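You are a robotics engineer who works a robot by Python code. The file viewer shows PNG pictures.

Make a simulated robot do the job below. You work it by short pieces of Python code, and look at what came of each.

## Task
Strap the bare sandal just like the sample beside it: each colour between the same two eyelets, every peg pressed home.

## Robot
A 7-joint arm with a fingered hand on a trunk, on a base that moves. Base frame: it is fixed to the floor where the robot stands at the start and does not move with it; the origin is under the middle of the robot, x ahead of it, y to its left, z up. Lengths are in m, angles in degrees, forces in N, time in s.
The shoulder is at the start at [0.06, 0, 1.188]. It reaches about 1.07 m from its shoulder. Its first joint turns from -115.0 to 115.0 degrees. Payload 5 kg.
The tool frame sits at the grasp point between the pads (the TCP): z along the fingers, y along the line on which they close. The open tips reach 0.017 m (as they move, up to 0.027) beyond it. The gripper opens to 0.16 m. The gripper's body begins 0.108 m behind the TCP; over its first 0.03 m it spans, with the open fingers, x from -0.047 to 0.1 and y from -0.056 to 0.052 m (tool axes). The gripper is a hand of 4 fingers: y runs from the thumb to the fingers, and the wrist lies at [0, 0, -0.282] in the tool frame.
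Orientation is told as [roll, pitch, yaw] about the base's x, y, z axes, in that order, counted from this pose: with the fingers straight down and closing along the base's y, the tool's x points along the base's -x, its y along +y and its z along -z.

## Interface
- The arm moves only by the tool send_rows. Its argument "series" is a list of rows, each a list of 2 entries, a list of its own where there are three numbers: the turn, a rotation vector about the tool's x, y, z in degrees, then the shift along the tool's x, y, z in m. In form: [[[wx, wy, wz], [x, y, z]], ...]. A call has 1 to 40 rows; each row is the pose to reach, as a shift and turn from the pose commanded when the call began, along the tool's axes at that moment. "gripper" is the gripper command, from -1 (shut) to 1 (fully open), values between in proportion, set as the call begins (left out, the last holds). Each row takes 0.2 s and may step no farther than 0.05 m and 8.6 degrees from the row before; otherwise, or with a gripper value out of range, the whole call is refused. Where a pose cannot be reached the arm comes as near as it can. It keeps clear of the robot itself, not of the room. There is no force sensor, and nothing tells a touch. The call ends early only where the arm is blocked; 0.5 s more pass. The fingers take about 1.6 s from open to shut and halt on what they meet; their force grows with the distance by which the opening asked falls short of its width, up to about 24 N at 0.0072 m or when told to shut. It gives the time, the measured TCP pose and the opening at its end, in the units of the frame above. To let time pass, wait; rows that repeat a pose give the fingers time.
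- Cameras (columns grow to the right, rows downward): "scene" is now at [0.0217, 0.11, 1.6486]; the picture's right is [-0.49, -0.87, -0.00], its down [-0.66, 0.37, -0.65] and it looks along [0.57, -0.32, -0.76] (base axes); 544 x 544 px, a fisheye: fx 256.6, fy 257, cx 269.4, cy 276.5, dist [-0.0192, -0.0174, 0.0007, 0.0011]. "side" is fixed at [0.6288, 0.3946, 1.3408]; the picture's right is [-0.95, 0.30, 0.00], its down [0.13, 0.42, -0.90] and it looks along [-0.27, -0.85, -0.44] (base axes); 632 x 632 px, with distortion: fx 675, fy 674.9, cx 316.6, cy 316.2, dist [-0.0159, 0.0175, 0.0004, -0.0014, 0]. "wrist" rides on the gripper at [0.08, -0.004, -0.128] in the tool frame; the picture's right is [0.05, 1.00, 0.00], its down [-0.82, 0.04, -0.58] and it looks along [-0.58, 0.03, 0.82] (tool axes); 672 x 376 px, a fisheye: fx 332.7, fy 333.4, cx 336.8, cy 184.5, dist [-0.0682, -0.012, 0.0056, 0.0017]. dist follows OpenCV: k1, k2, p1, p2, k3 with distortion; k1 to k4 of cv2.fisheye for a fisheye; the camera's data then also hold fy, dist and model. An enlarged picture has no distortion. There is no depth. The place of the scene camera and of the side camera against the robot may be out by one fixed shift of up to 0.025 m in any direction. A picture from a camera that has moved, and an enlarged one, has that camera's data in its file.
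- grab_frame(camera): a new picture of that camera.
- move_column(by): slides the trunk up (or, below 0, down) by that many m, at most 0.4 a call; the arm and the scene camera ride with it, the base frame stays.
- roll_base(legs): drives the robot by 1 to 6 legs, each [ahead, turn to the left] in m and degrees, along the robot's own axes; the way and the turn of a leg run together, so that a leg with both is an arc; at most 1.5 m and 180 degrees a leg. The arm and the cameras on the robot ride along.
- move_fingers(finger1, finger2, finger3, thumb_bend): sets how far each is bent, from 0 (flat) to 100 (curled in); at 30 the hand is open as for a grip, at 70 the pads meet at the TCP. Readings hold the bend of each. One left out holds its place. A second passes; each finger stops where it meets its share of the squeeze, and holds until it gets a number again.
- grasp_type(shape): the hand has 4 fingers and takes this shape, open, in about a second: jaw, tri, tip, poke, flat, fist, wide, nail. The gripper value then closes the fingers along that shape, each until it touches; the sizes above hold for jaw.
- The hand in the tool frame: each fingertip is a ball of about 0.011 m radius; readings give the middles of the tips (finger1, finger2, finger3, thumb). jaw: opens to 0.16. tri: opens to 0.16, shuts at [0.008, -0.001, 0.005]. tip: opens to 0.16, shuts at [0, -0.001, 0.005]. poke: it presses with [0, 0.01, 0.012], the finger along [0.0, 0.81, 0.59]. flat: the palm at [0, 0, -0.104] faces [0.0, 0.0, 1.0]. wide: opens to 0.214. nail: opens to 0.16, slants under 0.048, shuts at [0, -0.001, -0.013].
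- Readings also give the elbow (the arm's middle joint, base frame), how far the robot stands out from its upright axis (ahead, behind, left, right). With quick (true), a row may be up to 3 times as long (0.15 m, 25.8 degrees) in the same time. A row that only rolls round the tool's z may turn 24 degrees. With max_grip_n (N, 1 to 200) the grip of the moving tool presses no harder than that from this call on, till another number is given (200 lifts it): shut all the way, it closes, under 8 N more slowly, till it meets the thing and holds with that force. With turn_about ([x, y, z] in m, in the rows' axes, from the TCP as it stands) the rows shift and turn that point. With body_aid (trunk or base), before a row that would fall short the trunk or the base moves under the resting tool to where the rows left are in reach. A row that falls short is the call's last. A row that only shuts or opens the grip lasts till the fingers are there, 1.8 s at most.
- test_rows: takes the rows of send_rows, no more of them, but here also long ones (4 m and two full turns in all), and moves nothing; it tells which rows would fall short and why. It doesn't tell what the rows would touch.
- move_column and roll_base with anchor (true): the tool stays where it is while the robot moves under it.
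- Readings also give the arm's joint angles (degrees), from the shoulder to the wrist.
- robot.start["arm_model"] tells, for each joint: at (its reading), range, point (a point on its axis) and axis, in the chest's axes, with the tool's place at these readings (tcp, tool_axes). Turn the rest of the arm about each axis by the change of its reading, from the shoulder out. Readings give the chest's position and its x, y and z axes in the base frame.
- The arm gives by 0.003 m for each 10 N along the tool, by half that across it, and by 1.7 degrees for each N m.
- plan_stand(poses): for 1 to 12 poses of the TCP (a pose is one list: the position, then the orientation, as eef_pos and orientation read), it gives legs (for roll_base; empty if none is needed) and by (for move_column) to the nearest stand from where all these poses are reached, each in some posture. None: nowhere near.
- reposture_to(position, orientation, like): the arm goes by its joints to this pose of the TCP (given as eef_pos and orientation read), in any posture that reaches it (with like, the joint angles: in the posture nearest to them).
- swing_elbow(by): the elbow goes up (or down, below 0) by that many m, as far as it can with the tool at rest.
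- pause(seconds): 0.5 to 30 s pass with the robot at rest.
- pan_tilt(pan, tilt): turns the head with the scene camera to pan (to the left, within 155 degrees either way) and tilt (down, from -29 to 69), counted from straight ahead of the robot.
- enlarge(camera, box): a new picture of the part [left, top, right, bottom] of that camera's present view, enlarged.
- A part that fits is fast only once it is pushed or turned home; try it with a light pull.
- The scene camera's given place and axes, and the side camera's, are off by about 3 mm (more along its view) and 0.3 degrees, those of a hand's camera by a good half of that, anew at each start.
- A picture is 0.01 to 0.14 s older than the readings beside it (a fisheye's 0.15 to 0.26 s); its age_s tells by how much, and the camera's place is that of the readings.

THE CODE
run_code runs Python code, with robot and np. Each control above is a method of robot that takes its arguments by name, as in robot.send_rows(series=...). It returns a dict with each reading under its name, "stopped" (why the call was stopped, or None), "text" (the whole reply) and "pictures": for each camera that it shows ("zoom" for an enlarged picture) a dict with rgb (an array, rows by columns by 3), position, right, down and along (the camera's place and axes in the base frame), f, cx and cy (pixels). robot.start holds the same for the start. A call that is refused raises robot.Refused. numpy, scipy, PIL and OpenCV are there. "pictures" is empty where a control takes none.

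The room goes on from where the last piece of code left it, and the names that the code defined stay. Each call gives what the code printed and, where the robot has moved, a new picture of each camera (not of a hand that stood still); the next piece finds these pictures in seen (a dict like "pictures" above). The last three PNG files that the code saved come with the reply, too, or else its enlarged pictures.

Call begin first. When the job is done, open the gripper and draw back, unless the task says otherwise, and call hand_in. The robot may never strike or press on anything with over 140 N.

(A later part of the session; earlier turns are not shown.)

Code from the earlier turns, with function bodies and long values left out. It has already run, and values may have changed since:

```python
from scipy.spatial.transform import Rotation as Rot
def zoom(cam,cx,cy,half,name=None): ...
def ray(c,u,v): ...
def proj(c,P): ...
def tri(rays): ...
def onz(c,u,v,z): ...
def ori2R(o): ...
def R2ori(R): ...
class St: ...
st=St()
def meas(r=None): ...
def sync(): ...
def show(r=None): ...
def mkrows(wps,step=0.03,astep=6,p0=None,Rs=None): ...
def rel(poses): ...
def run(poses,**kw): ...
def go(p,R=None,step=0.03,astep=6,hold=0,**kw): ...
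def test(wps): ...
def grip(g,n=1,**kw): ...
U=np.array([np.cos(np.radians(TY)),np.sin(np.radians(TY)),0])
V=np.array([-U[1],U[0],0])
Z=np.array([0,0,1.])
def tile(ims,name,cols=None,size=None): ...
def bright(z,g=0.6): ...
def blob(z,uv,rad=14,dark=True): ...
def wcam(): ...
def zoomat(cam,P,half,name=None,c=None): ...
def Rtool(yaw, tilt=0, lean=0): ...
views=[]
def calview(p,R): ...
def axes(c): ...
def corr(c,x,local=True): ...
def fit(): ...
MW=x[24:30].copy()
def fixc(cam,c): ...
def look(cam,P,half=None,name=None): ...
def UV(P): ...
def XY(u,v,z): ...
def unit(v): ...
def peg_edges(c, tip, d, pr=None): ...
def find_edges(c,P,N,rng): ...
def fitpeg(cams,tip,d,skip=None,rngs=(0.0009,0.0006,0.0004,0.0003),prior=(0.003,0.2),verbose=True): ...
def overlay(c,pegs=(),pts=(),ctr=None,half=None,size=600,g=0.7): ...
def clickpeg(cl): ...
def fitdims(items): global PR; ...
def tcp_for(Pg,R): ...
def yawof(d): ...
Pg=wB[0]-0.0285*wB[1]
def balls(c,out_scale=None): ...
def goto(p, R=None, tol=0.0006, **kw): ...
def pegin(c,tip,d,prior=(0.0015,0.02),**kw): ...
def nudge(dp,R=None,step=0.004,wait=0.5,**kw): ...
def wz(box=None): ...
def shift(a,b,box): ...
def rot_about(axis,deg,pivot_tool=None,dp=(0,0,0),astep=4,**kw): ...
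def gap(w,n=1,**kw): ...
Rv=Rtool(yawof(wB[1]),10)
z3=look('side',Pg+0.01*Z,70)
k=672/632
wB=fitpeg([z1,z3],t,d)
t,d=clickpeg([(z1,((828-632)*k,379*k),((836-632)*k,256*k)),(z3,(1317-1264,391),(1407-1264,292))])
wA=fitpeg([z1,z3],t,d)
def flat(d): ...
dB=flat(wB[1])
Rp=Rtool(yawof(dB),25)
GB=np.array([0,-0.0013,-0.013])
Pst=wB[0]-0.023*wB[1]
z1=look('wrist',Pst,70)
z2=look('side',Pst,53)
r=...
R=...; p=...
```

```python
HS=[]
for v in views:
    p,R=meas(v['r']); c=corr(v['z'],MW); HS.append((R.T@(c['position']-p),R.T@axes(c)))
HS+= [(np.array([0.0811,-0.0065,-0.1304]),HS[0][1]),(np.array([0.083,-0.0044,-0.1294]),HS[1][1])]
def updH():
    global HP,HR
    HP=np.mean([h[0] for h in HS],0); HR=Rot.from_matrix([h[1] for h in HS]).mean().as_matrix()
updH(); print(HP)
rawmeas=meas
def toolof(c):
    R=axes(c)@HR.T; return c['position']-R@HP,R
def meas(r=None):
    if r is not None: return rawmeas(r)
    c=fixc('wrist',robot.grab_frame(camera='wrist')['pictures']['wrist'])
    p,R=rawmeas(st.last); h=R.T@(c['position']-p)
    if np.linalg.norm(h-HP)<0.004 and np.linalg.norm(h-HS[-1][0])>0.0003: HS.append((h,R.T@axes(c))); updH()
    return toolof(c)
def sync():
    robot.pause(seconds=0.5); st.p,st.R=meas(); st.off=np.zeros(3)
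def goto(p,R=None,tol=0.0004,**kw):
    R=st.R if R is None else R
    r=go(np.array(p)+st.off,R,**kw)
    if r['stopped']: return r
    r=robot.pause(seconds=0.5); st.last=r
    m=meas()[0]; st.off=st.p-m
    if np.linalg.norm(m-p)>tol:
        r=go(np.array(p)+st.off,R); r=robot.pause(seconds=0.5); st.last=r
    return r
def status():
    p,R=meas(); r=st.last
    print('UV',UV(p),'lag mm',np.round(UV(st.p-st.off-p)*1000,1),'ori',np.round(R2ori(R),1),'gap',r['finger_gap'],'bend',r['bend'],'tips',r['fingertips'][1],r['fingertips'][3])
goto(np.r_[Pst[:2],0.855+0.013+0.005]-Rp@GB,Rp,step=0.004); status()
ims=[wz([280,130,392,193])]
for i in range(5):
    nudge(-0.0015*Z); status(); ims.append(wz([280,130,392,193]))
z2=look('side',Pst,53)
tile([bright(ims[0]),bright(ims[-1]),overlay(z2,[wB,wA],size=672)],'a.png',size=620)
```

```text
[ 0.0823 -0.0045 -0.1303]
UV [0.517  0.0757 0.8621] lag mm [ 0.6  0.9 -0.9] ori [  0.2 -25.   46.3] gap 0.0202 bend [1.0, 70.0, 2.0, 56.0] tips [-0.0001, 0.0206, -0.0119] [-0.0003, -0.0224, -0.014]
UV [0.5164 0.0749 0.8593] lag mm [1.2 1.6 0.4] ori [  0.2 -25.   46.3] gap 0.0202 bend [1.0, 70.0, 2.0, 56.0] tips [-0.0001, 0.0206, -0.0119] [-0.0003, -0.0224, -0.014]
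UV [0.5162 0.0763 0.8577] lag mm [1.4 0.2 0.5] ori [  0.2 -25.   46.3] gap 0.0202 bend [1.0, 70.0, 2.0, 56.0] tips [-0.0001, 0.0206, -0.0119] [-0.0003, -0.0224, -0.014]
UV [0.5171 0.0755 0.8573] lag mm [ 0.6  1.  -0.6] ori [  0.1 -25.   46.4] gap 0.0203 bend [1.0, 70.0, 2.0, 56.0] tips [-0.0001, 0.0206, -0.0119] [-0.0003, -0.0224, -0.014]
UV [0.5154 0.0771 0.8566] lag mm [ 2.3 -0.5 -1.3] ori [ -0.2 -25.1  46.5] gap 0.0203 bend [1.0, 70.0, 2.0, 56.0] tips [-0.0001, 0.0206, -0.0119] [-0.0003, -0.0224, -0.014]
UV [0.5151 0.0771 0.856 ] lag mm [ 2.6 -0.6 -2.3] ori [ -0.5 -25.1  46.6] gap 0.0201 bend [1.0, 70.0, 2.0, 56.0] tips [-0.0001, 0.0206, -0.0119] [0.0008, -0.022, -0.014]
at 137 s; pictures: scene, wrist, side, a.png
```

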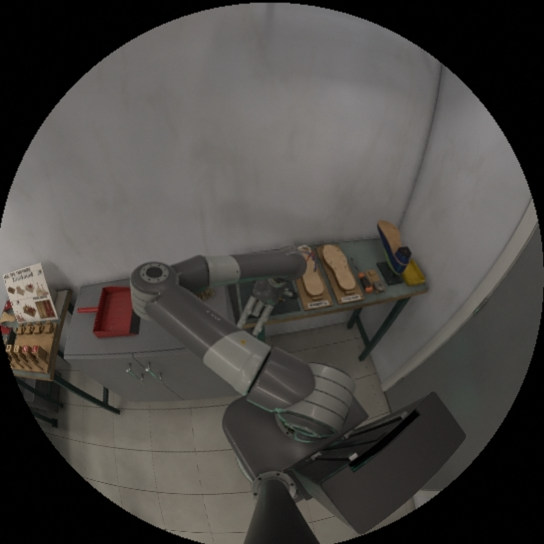

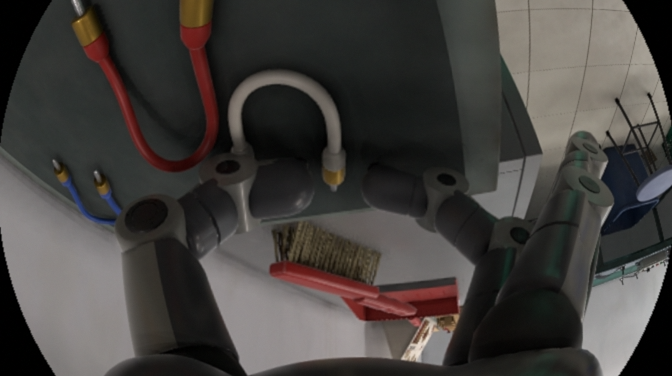

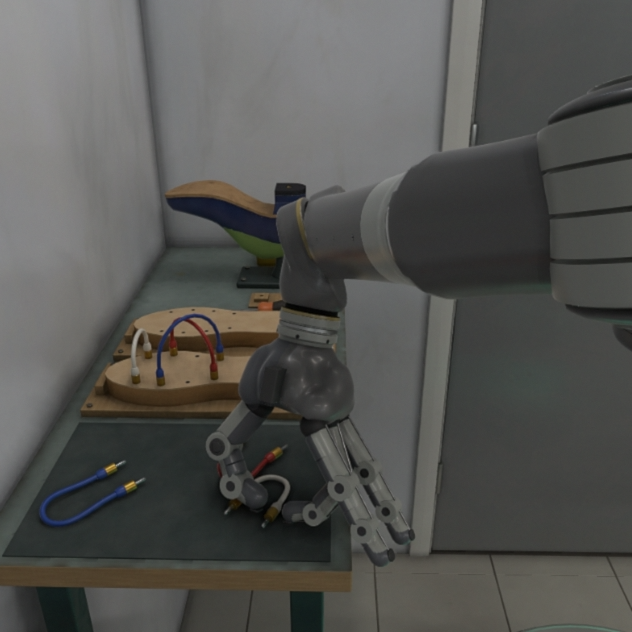

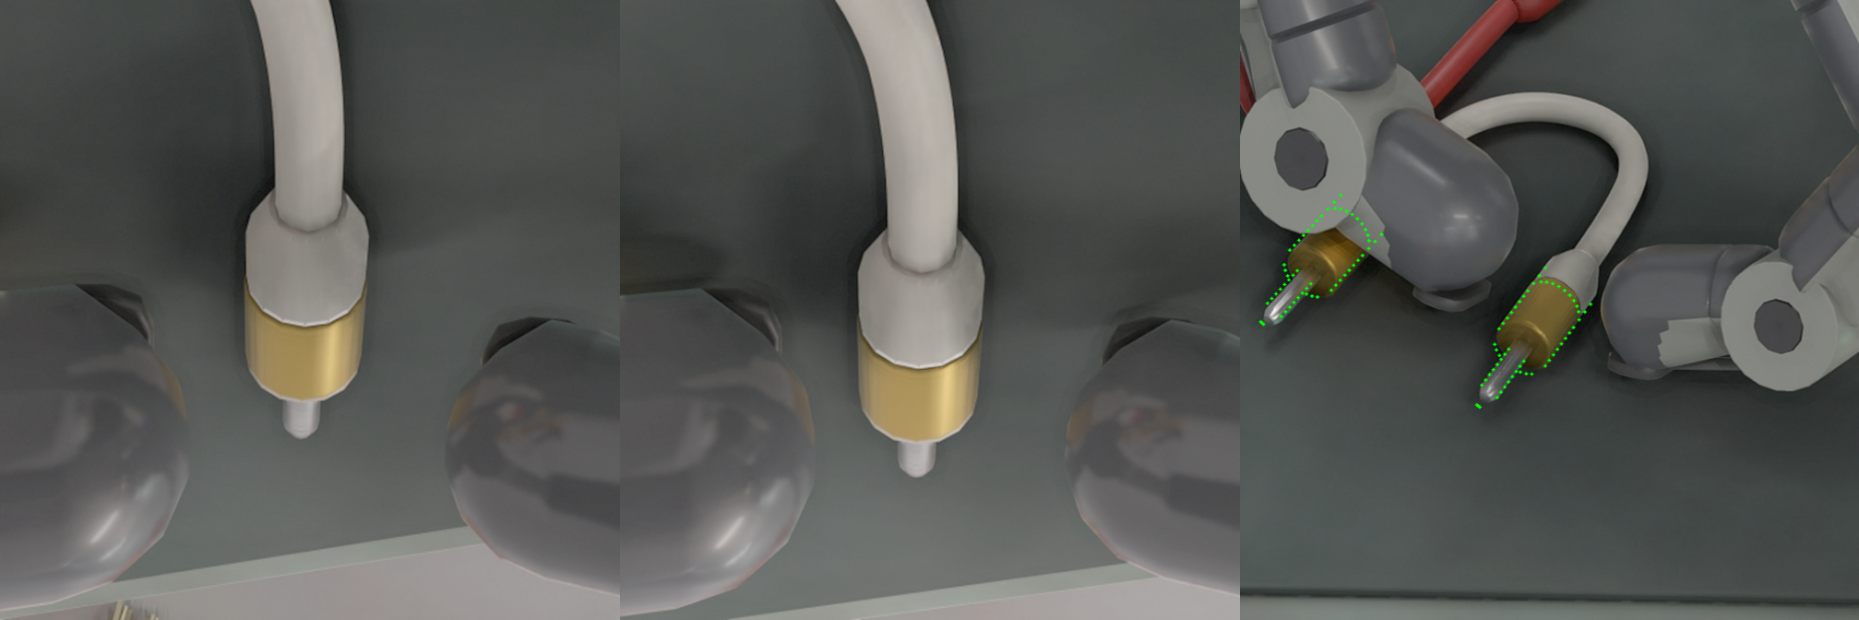

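```python
NB=[280,130,392,193]
r=grip(-1,1,max_grip_n=5); st.last=robot.pause(seconds=0.5); status(); a=wz(NB); z2=look('side',Pst,53)
nudge(0.012*Z,step=0.004); status(); b=wz(NB); z3=look('side',Pst,53)
tile([bright(a),bright(z2)],'a.png',size=632);tile([bright(b),bright(z3)],'b.png',size=632)
```

```text
UV [0.5153 0.0759 0.8562] lag mm [ 2.3  0.7 -2.4] ori [ -0.4 -25.   46.5] gap 0.001 bend [14.0, 74.0, 16.0, 86.0] tips [0.0002, 0.0104, -0.0115] [0.0001, -0.0163, -0.0137]
UV [0.5171 0.076  0.8664] lag mm [ 0.6  0.6 -0.7] ori [  0.2 -25.   46.2] gap 0.0003 bend [15.0, 74.0, 9.0, 60.0] tips [0.0002, 0.0104, -0.0115] [-0.0002, -0.0165, -0.013]
at 141 s; pictures: scene, wrist, side, a.png, b.png
```

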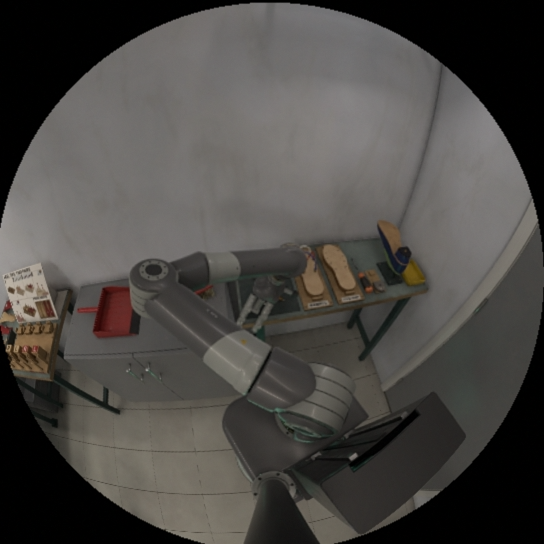

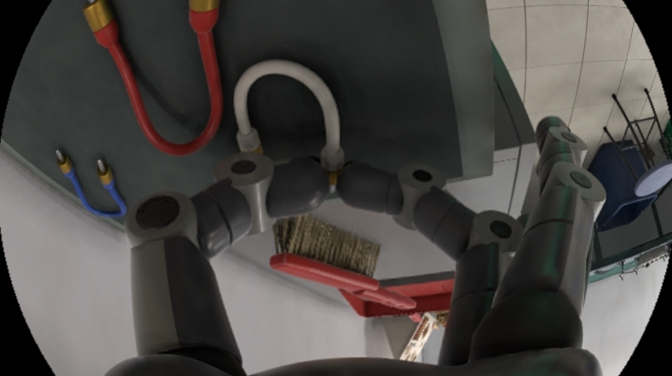

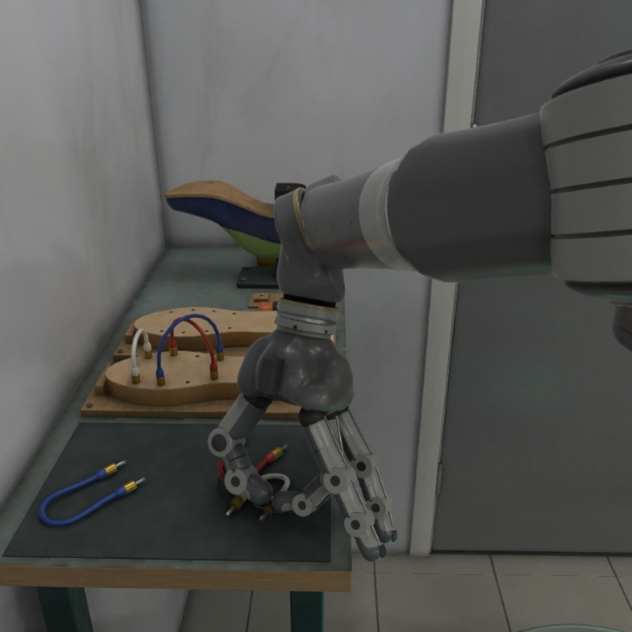

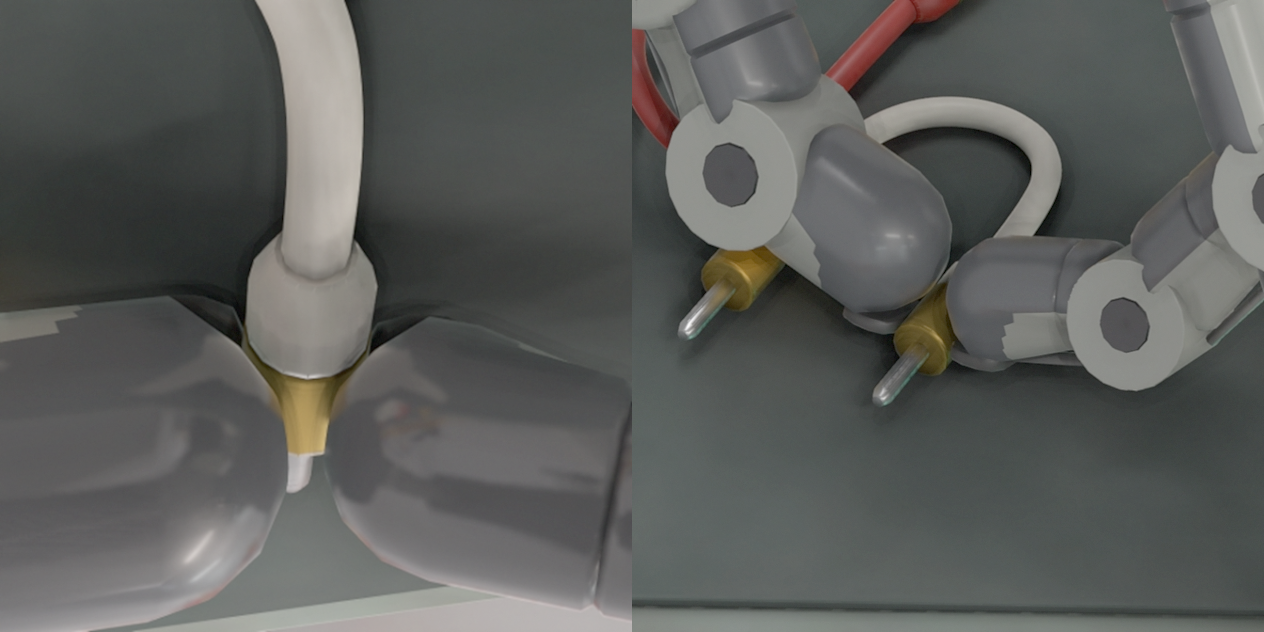

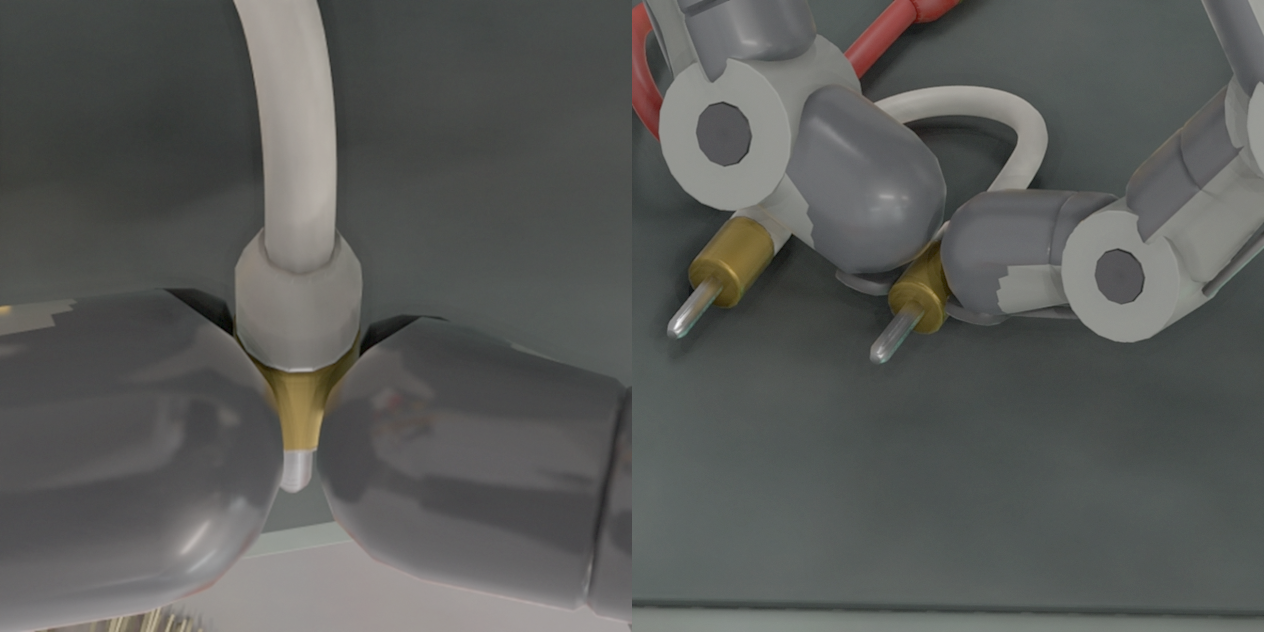

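```python
nudge(0.03*Z,step=0.006); status(); a=wz(NB); z2=look('side',Pst+0.03*Z,60)
nudge(0.05*Z+0.03*U-0.02*V,step=0.008); robot.pause(seconds=2); status(); b=wz(NB); z3=look('side',meas()[0]-0.015*Z,70)
tile([bright(a),bright(z2)],'a.png',size=632);tile([bright(b),bright(z3)],'b.png',size=632)
```

```text
UV [0.5166 0.0764 0.8957] lag mm [1.  0.2 0.1] ori [  0.1 -25.   46.3] gap 0.0002 bend [15.0, 74.0, 8.0, 60.0] tips [0.0002, 0.0104, -0.0115] [-0.0002, -0.0165, -0.013]
UV [0.5471 0.0562 0.9453] lag mm [0.5 0.3 0.4] ori [  0.3 -25.   46.3] gap 0.0003 bend [15.0, 74.0, 10.0, 60.0] tips [0.0002, 0.0104, -0.0115] [-0.0002, -0.0165, -0.013]
at 148 s; pictures: scene, wrist, side, a.png, b.png
```

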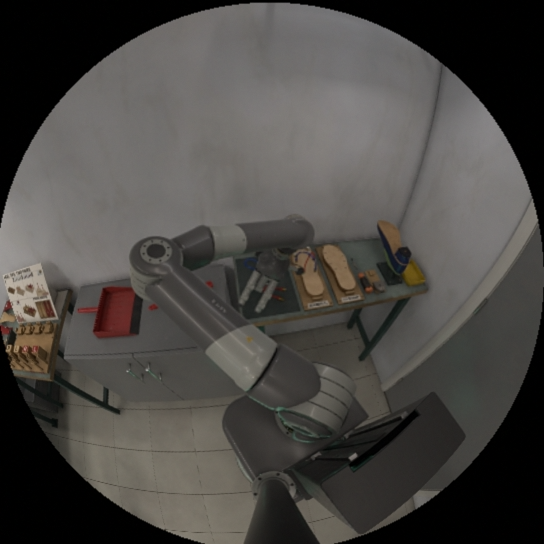

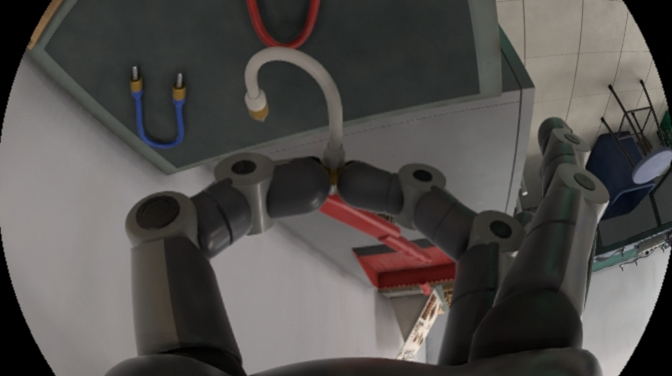

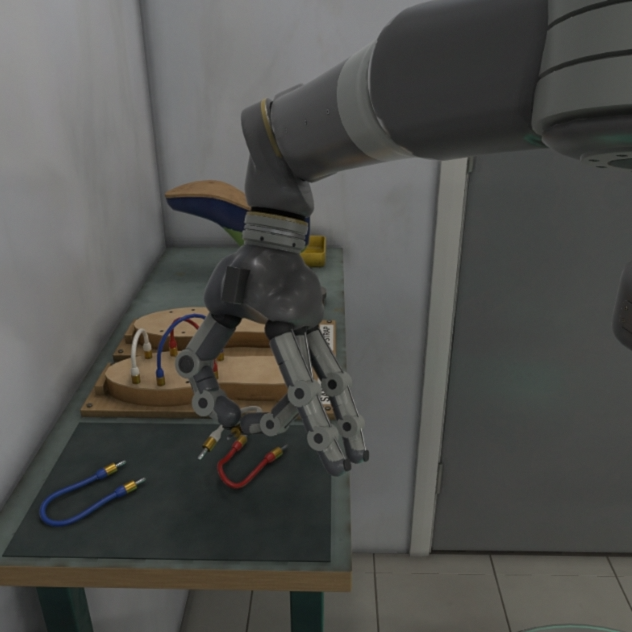

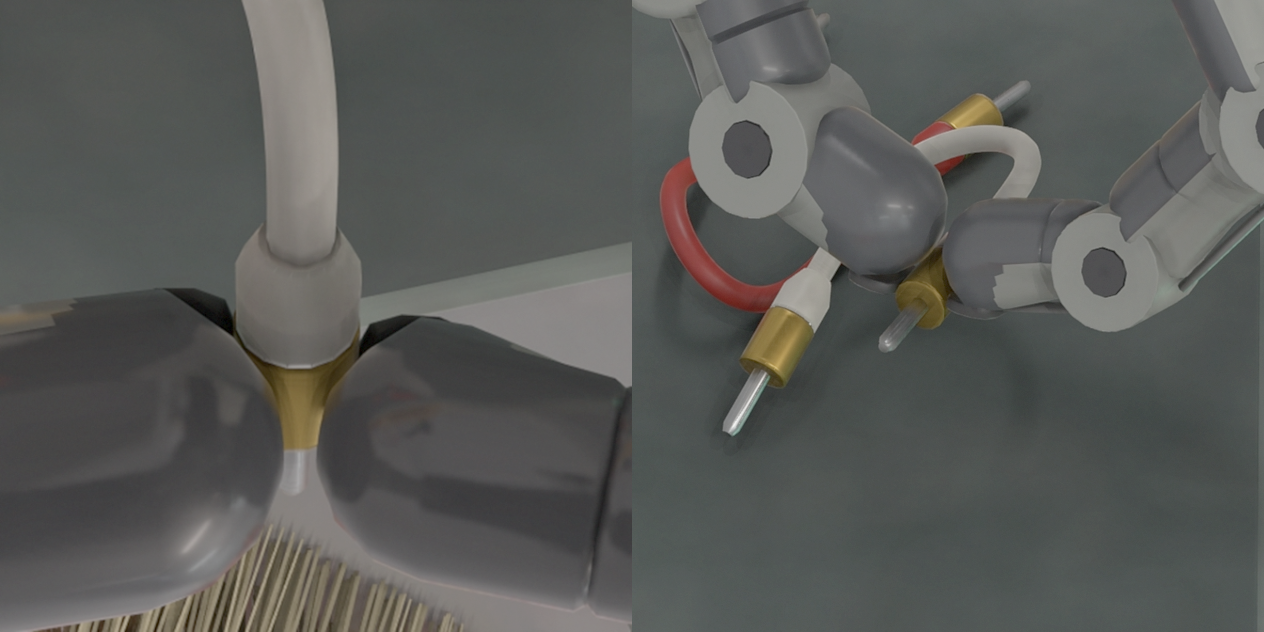

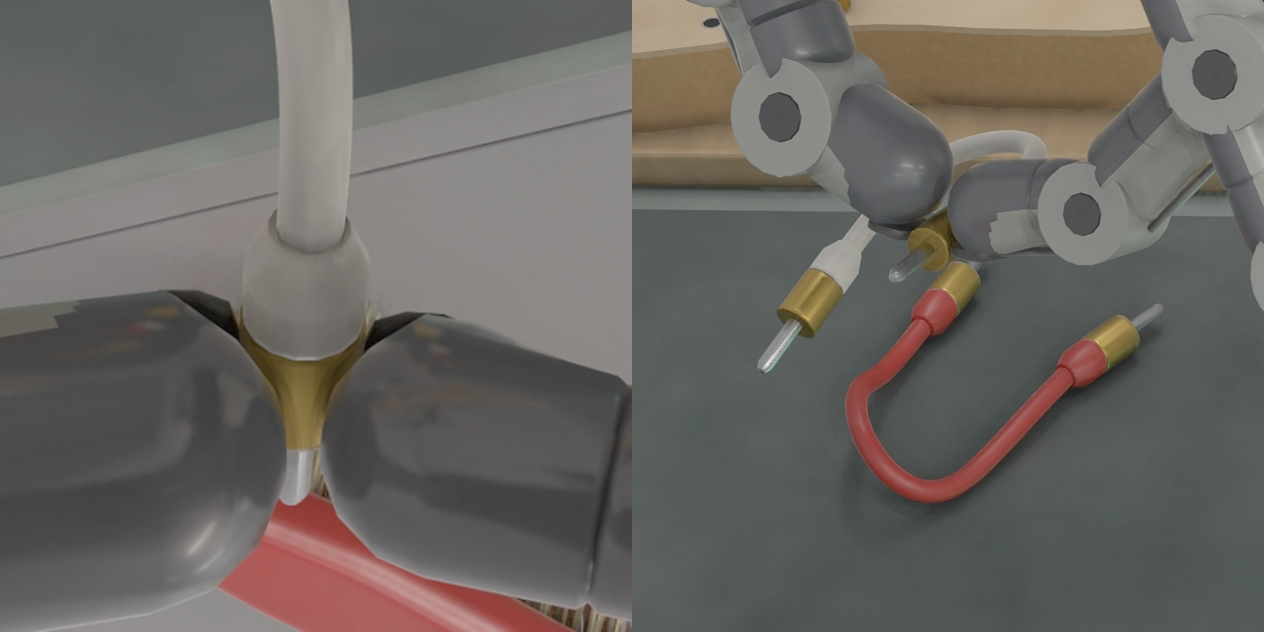

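```python
k=672/632
def intool(c,peg):
    p,R=toolof(c); return R.T@(peg[0]-p),R.T@peg[1]
def toworld(pt,pose=None):
    p,R=pose or meas(); return p+R@pt[0],R@pt[1]
p,R=toolof(b)
t0=np.array([0,-0.001,-0.005])+0.021*np.array([-np.cos(np.radians(20)),0,np.sin(np.radians(20))]); d0=np.array([-np.cos(np.radians(20)),0,np.sin(np.radians(20))])
t,e=tri([ray(b,294*k,497*k),ray(z3,896-632,275)]); print(e)
pg=fitpeg([b,z3],t,R@d0,skip=[('base',),('cap','ring','sleeve')]); PT=intool(b,pg); print(PT,np.degrees(np.arcsin(PT[1][2])))
tile([overlay(b,[pg]),overlay(z3,[pg],ctr=pg[0],half=120)],'a.png')
ax=st.R[:,1]
r=test([(st.p+0.05*Z,Rot.from_rotvec(np.radians(-90)*ax).as_matrix()@st.R)]); print(r['text']); print((Rot.from_rotvec(np.radians(-90)*ax).as_matrix()@st.R)@PT[1],(Rot.from_rotvec(np.radians(90)*ax).as_matrix()@st.R)@PT[1])
```

```text
[np.float64(0.00017711892889082215), np.float64(0.00017711892889098852)]
fit n [23, 25] med res px 0.31 tipUV [0.5561 0.0705 0.9508] dUV [0.4211 0.8999 0.1134]
(array([-0.0174, -0.0023,  0.0021]), array([-0.9481, -0.0078,  0.3178])) 18.528283998651432
every row is in reach
fingertips at the last pose, as now bent (base frame): [[0.461, -0.043, 0.967], [0.52, -0.126, 0.991], [0.44, -0.059, 1.021], [0.538, -0.145, 0.99]]
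[-0.0722 -0.0869  0.9936] [ 0.0834  0.0762 -0.9936]
at 148 s; pictures: scene, wrist, side, a.png
```

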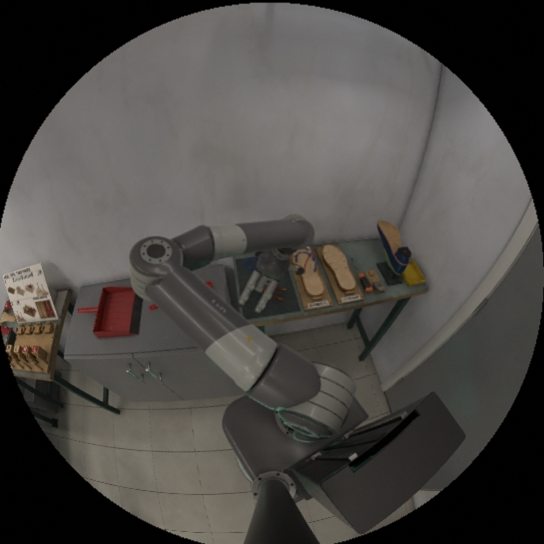

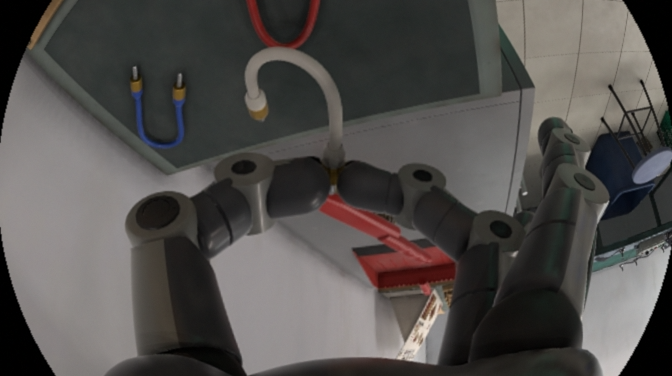

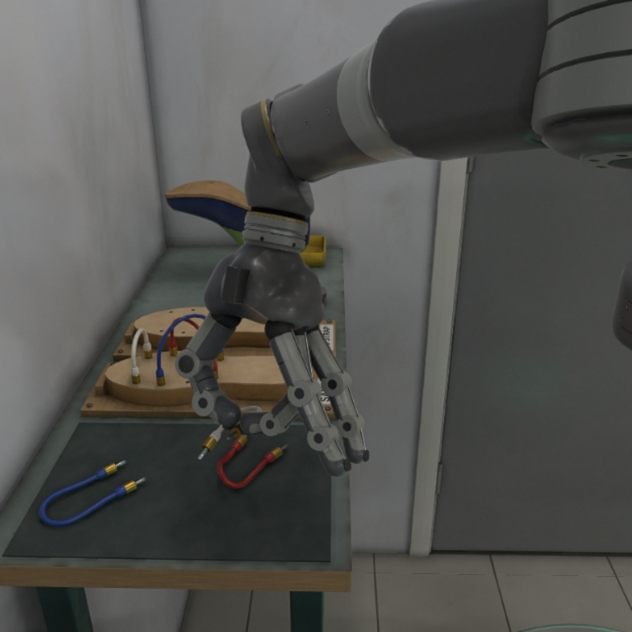

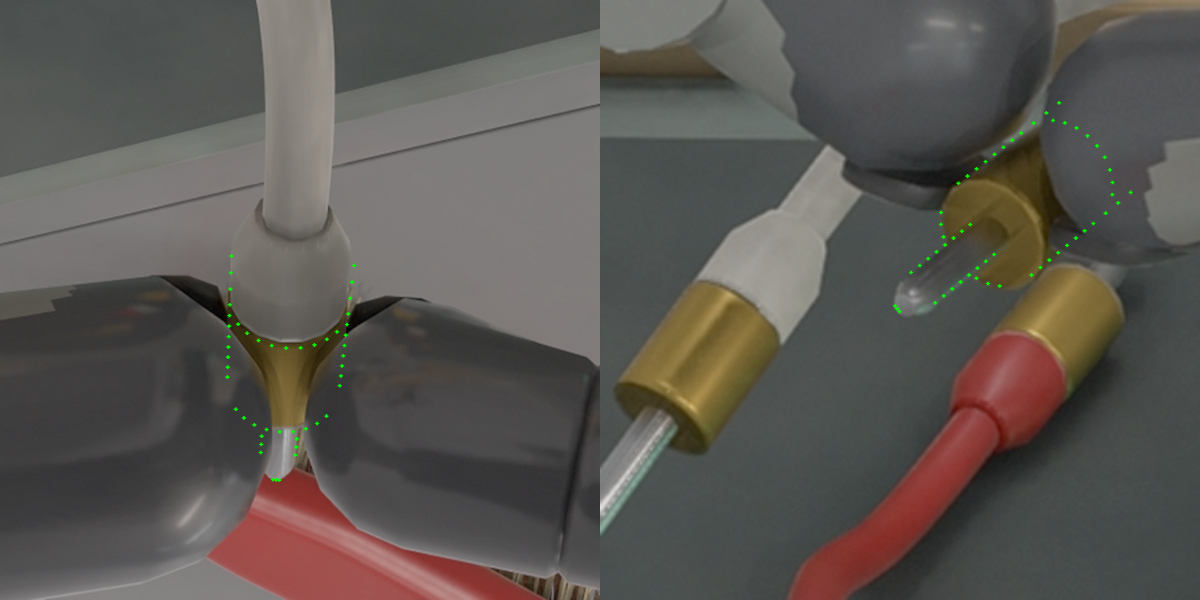

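```python
def path_yt(keys,n=None):
    # keys: list of (p,yaw,tilt); linear in all; returns dense waypoints
    out=[]
    for (p0,y0,t0),(p1,y1,t1) in zip(keys[:-1],keys[1:]):
        m=max(1,int(np.ceil(max(np.hypot(y1-y0,t1-t0)/5.0,np.linalg.norm(np.array(p1)-p0)/0.02))))
        for i in range(1,m+1):
            s=i/m; out.append((np.array(p0)+(np.array(p1)-p0)*s,Rtool(y0+(y1-y0)*s,t0+(t1-t0)*s)))
    return out
def yt(R=None):
    R=st.R if R is None else R
    y=yawof(R[:,1])-90
    if y<-90: y+=360
    Rl=Rot.from_euler('z',-y,degrees=True).as_matrix()@R
    return y,np.degrees(np.arctan2(Rl[0,2],-Rl[2,2]))
def testpath(ps):
    idx=np.unique(np.linspace(0,len(ps)-1,min(len(ps),38)).astype(int))
    r=robot.test_rows(series=rel([ps[i] for i in idx])); print(r['text']); return r['text'].startswith('every row')
print(yt())
keys=[(st.p,*yt()),(XY(0.56,0.0,1.03),60,-20),(XY(0.60,-0.15,1.04),110,-60),(XY(0.66,-0.30,1.02),161,-70)]
ps=path_yt(keys); print(len(ps))
if testpath(ps):
    run(ps); st.last=robot.pause(seconds=1); status(); show()
    b=wz(NB); z3=look('side',meas()[0],70)
    tile([bright(b),bright(z3)],'a.png',size=632)
```

```text
(np.float64(46.33609336753756), np.float64(25.000000000000018))
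34
every row is in reach
fingertips at the last pose, as now bent (base frame): [[0.496, -0.606, 1.052], [0.513, -0.506, 1.026], [0.475, -0.602, 0.996], [0.52, -0.48, 1.027]]
UV [ 0.6633 -0.2986  1.0242] lag mm [-0.9 -1.  -1.8] ori [ -0.5  70.1 160.5] gap 0.0003 bend [15.0, 74.0, 15.0, 60.0] tips [0.0002, 0.0104, -0.0115] [-0.0002, -0.0165, -0.013]
t 156.8 pos [0.5269, -0.4989, 1.0222] ori [-0.6, 70.1, 160.2] gap 0.0003 q [1.8, 112.9, -92.9, 117.6, 136.4, 126.6, -34.9] stopped None
at 157 s; pictures: scene, wrist, side, a.png
```

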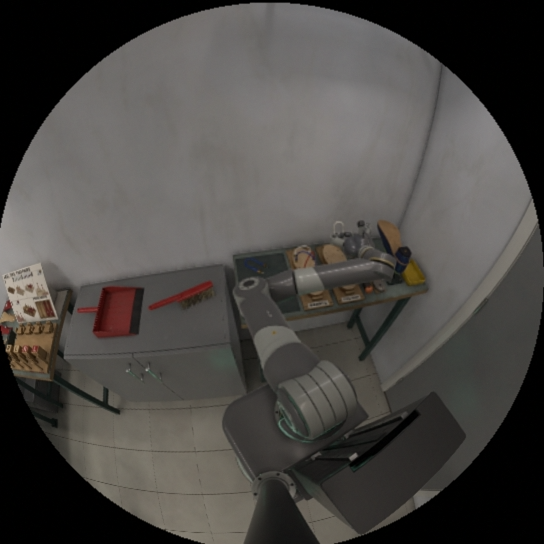

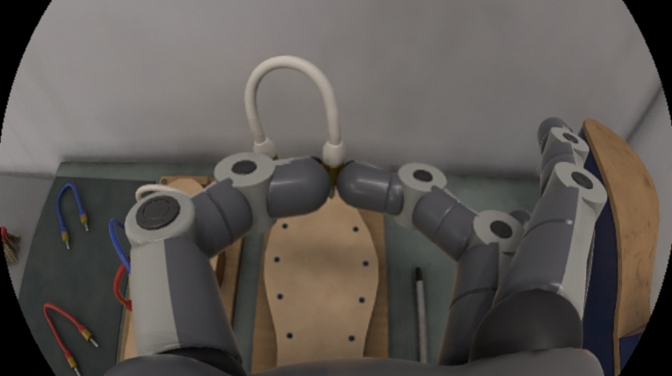

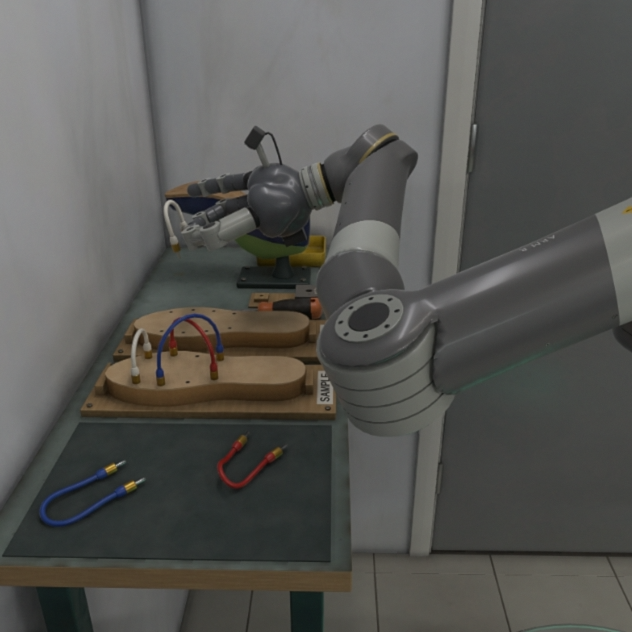

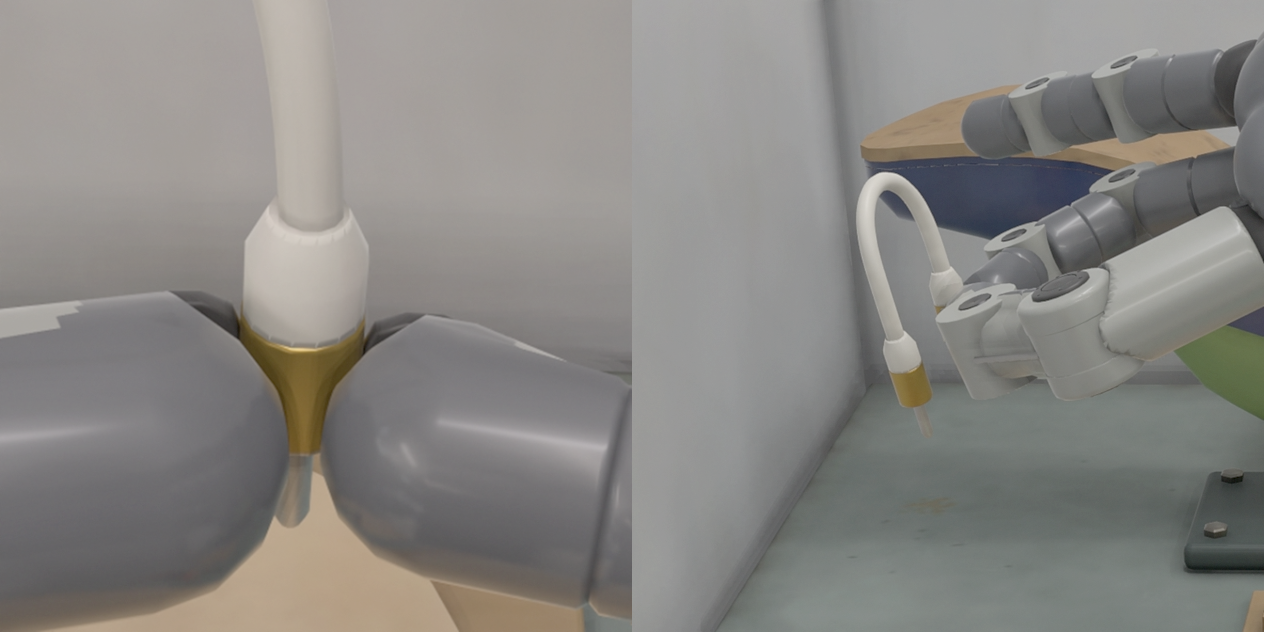

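```python
print(st.last['elbow'])
r=robot.swing_elbow(by=0.25); st.last=r; print(r['text'])
ps=path_yt([(st.p,*yt()),(XY(0.66,-0.27,1.02),190,-78)])
if testpath(ps):
    run(ps); st.last=robot.pause(seconds=1); status(); show(); print(st.last['elbow'])
    b=wz(NB); z3=look('side',meas()[0],53)
    tile([bright(b),bright(z3)],'a.png',size=632)
```

```text
[0.4166, -0.0543, 1.0453]
time: 159.0
eef_pos: [0.5265, -0.4995, 1.0221]
orientation: [-0.7, 70.3, 160.2]
finger_gap: 0.0003
shape: nail
bend: [15.0, 74.0, 15.0, 60.0]
fingertips: [[0.0294, 0.1094, -0.0038], [0.0002, 0.0104, -0.0115], [-0.0303, 0.1093, -0.0038], [-0.0002, -0.0165, -0.013]]
joint angles: [8.0, 74.1, -68.9, 117.6, 115.0, 112.3, -64.7]
elbow: [0.427, -0.0915, 1.2852]
trunk travel left (down, up): [-0.802, 0.188]
robot x, y, heading: [-0.0007, -0.0007, -0.2]
stands out: [0.544, 0.302, 0.345, 0.622]
chest position: [0.0002, -0.0008, 1.192]
chest axes: [[1.0, 0.0, 0.0001], [0.0, 1.0, 0.0002], [-0.0001, -0.0002, 1.0]]
head pan, tilt: [-29.5, 49.4]
every row is in reach
fingertips at the last pose, as now bent (base frame): [[0.557, -0.579, 1.052], [0.527, -0.483, 1.025], [0.545, -0.581, 0.994], [0.521, -0.458, 1.025]]
UV [ 0.6608 -0.2705  1.0247] lag mm [ 1.5  0.9 -2.3] ori [  -0.4   78.  -170.6] gap 0.0003 bend [14.0, 74.0, 15.0, 60.0] tips [0.0002, 0.0104, -0.0115] [-0.0002, -0.0165, -0.013]
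t 162.0 pos [0.5363, -0.4712, 1.0224] ori [-0.1, 78.0, -170.4] gap 0.0003 q [29.7, 69.3, -53.4, 98.7, 75.0, 139.3, -99.8] stopped None
[0.3681, -0.2128, 1.3059]
at 163 s; pictures: scene, wrist, side, a.png
```

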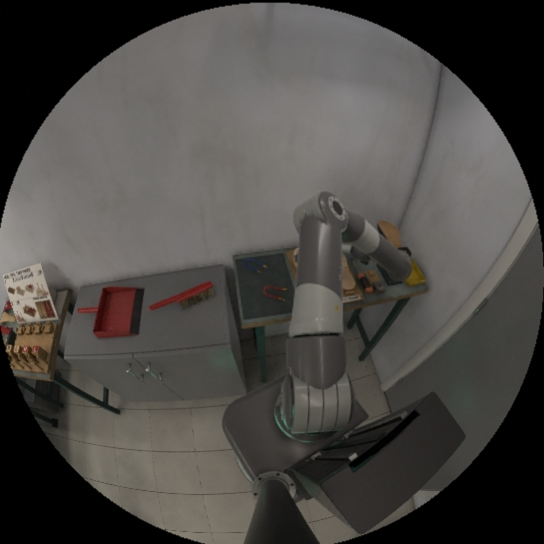

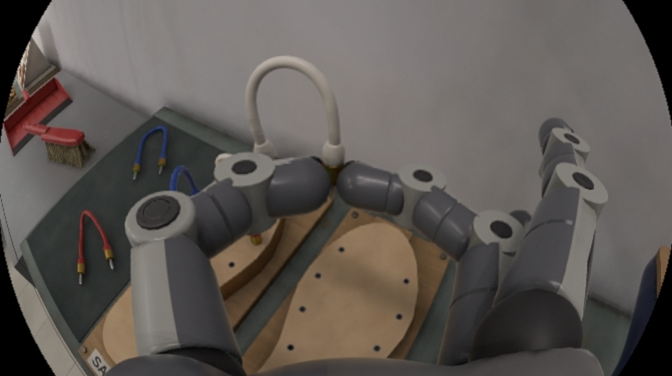

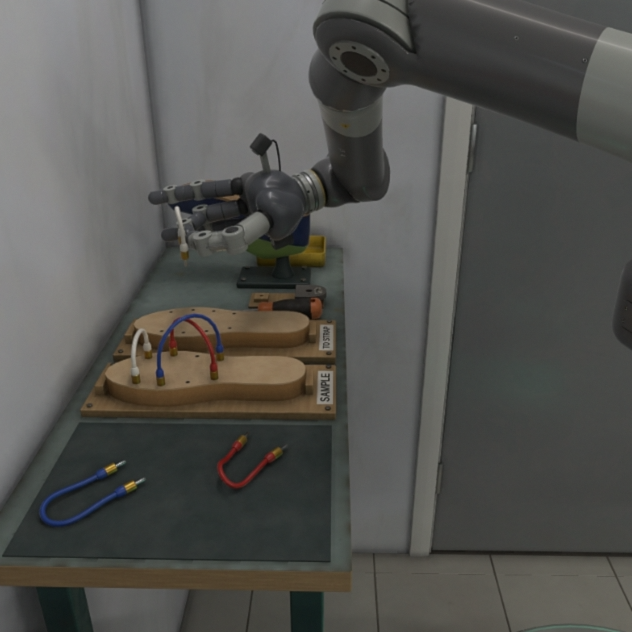

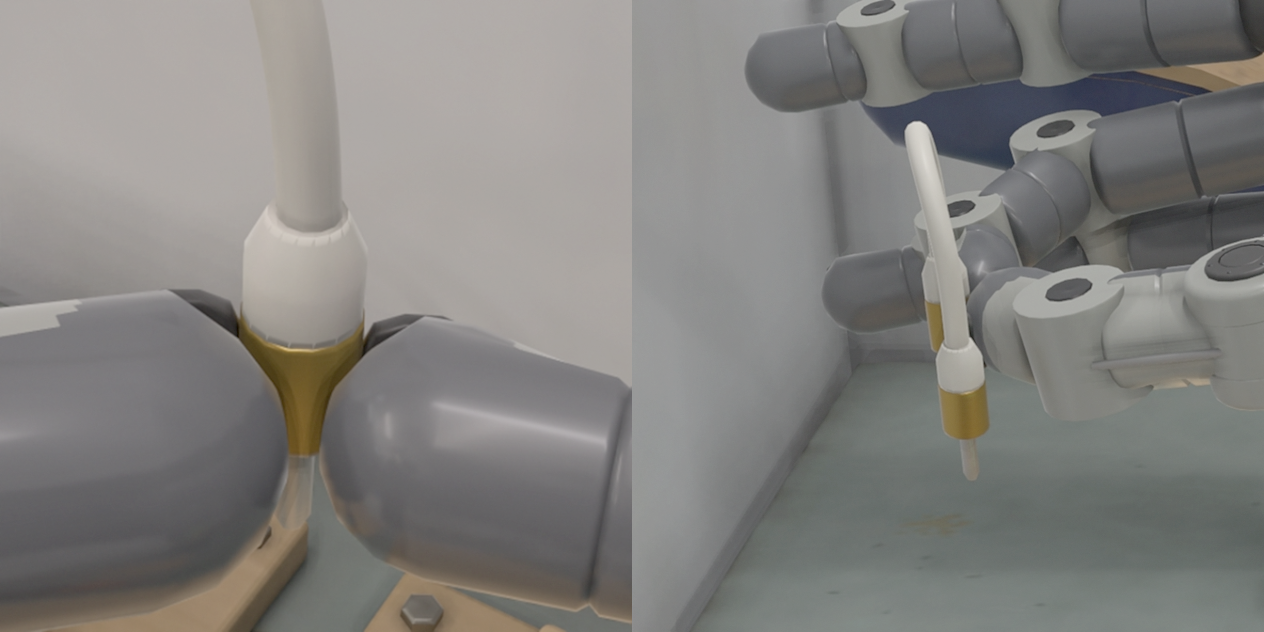

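```python
ps=path_yt([(st.p,*yt()),(XY(0.66,-0.22,1.025),206,-78)])
if testpath(ps):
    run(ps); st.last=robot.pause(seconds=1); status(); show(); print(st.last['elbow'])
    b=wz(NB); z3=look('side',meas()[0],53)
    p,R=toolof(b); a=np.radians(8); d0=np.array([-np.cos(a),-0.01,np.sin(a)])
    t,e=tri([ray(b,293*k,525*k),(p+R@np.array([0,-0.002,-0.0036]),R@d0)]); print(e,R.T@(t-p))
    pg=(t,R@d0)
    tile([overlay(b,[pg]),overlay(z3,[pg],ctr=pg[0]+0.015*Z,half=150)],'a.png')
```

```text
every row is in reach
fingertips at the last pose, as now bent (base frame): [[0.603, -0.523, 1.057], [0.547, -0.438, 1.03], [0.591, -0.527, 0.999], [0.534, -0.415, 1.03]]
UV [ 0.6631 -0.2181  1.0291] lag mm [-0.7 -1.5 -1.6] ori [  -0.4   78.2 -154.8] gap 0.0003 bend [14.0, 74.0, 15.0, 60.0] tips [0.0002, 0.0104, -0.0115] [-0.0002, -0.0165, -0.013]
t 165.2 pos [0.5535, -0.4242, 1.0268] ori [0.1, 78.2, -154.3] gap 0.0003 q [35.9, 65.4, -43.4, 90.3, 57.5, 139.1, -104.9] stopped None
[0.3385, -0.2349, 1.3263]
[np.float64(3.406621150910553e-05), np.float64(3.402014162107703e-05)] [-0.0179 -0.0021 -0.0011]
at 166 s; pictures: scene, wrist, side, a.png
```

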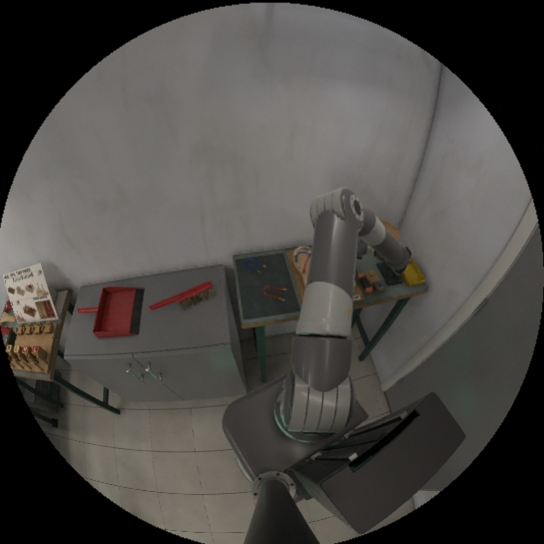

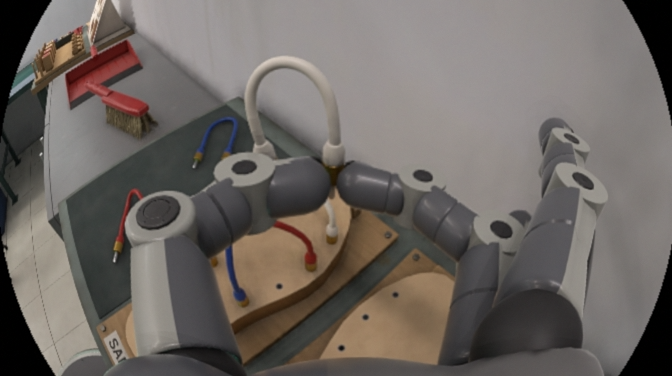

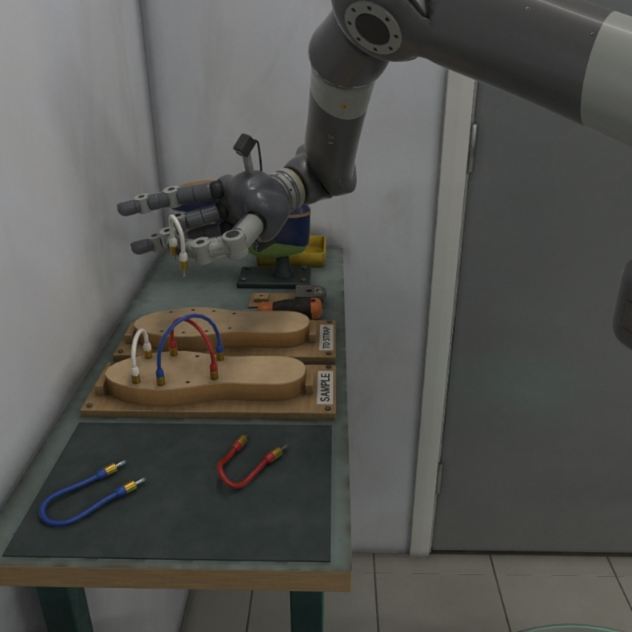

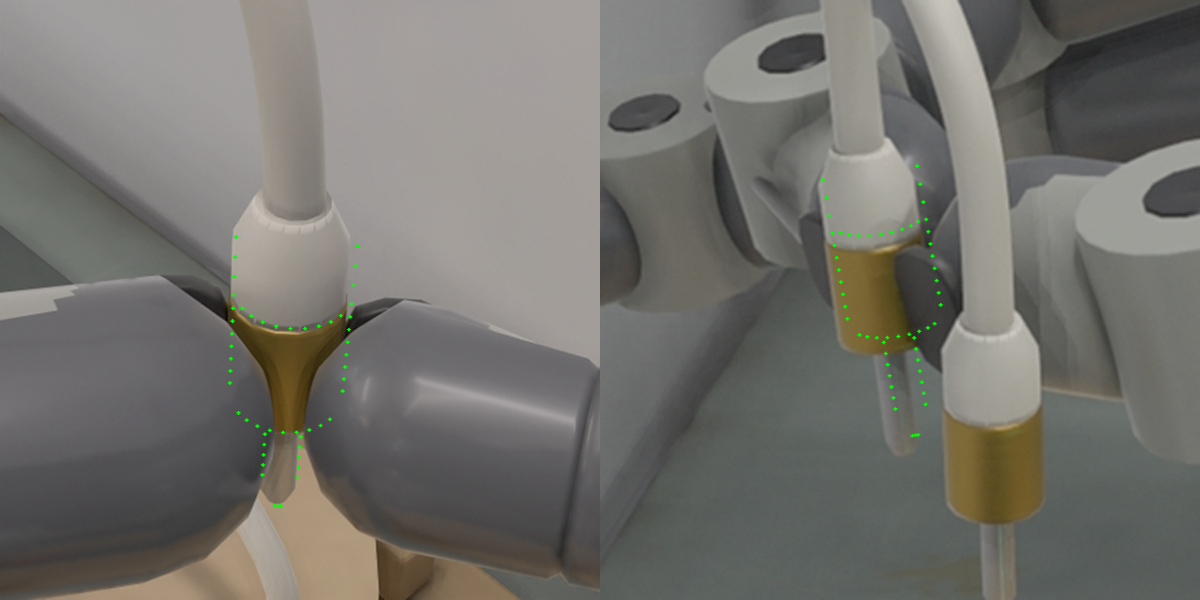

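```python
def unov(c,xy,ctr,half,size=600,xoff=0):
    H,W_=c['rgb'].shape[:2]; uv=proj(c,ctr); half=int(half)
    x0=int(np.clip(uv[0]-half,0,W_-2*half)); y0=int(np.clip(uv[1]-half,0,H-2*half)); s=size/(2*half)
    return ((xy[0]-xoff+.5)/s-.5+x0,(xy[1]+.5)/s-.5+y0)
ct=pg[0]+0.015*Z
t,d=clickpeg([(b,(278*672/600,502*672/600),(295*672/600,203*672/600)),(z3,unov(z3,(903,453),ct,150,xoff=600),unov(z3,(860,147),ct,150,xoff=600))])
pg=fitpeg([b,z3],t,d,skip=[('sleeve','base'),()]); PT=intool(b,pg); print(PT,np.degrees(np.arcsin(PT[1][2])))
tile([overlay(b,[pg]),overlay(z3,[pg],ctr=ct,half=150)],'a.png')
```

```text
click len 0.0354 [0.0001 0.0001 0.     0.    ]
fit n [25, 51] med res px 0.49 tipUV [ 0.6595 -0.2186  1.0101] dUV [-0.028  -0.0263 -0.9993]
(array([-0.0191, -0.0022,  0.001 ]), array([-0.9859,  0.0007,  0.1675])) 9.64240681361912
at 166 s; pictures: a.png
```

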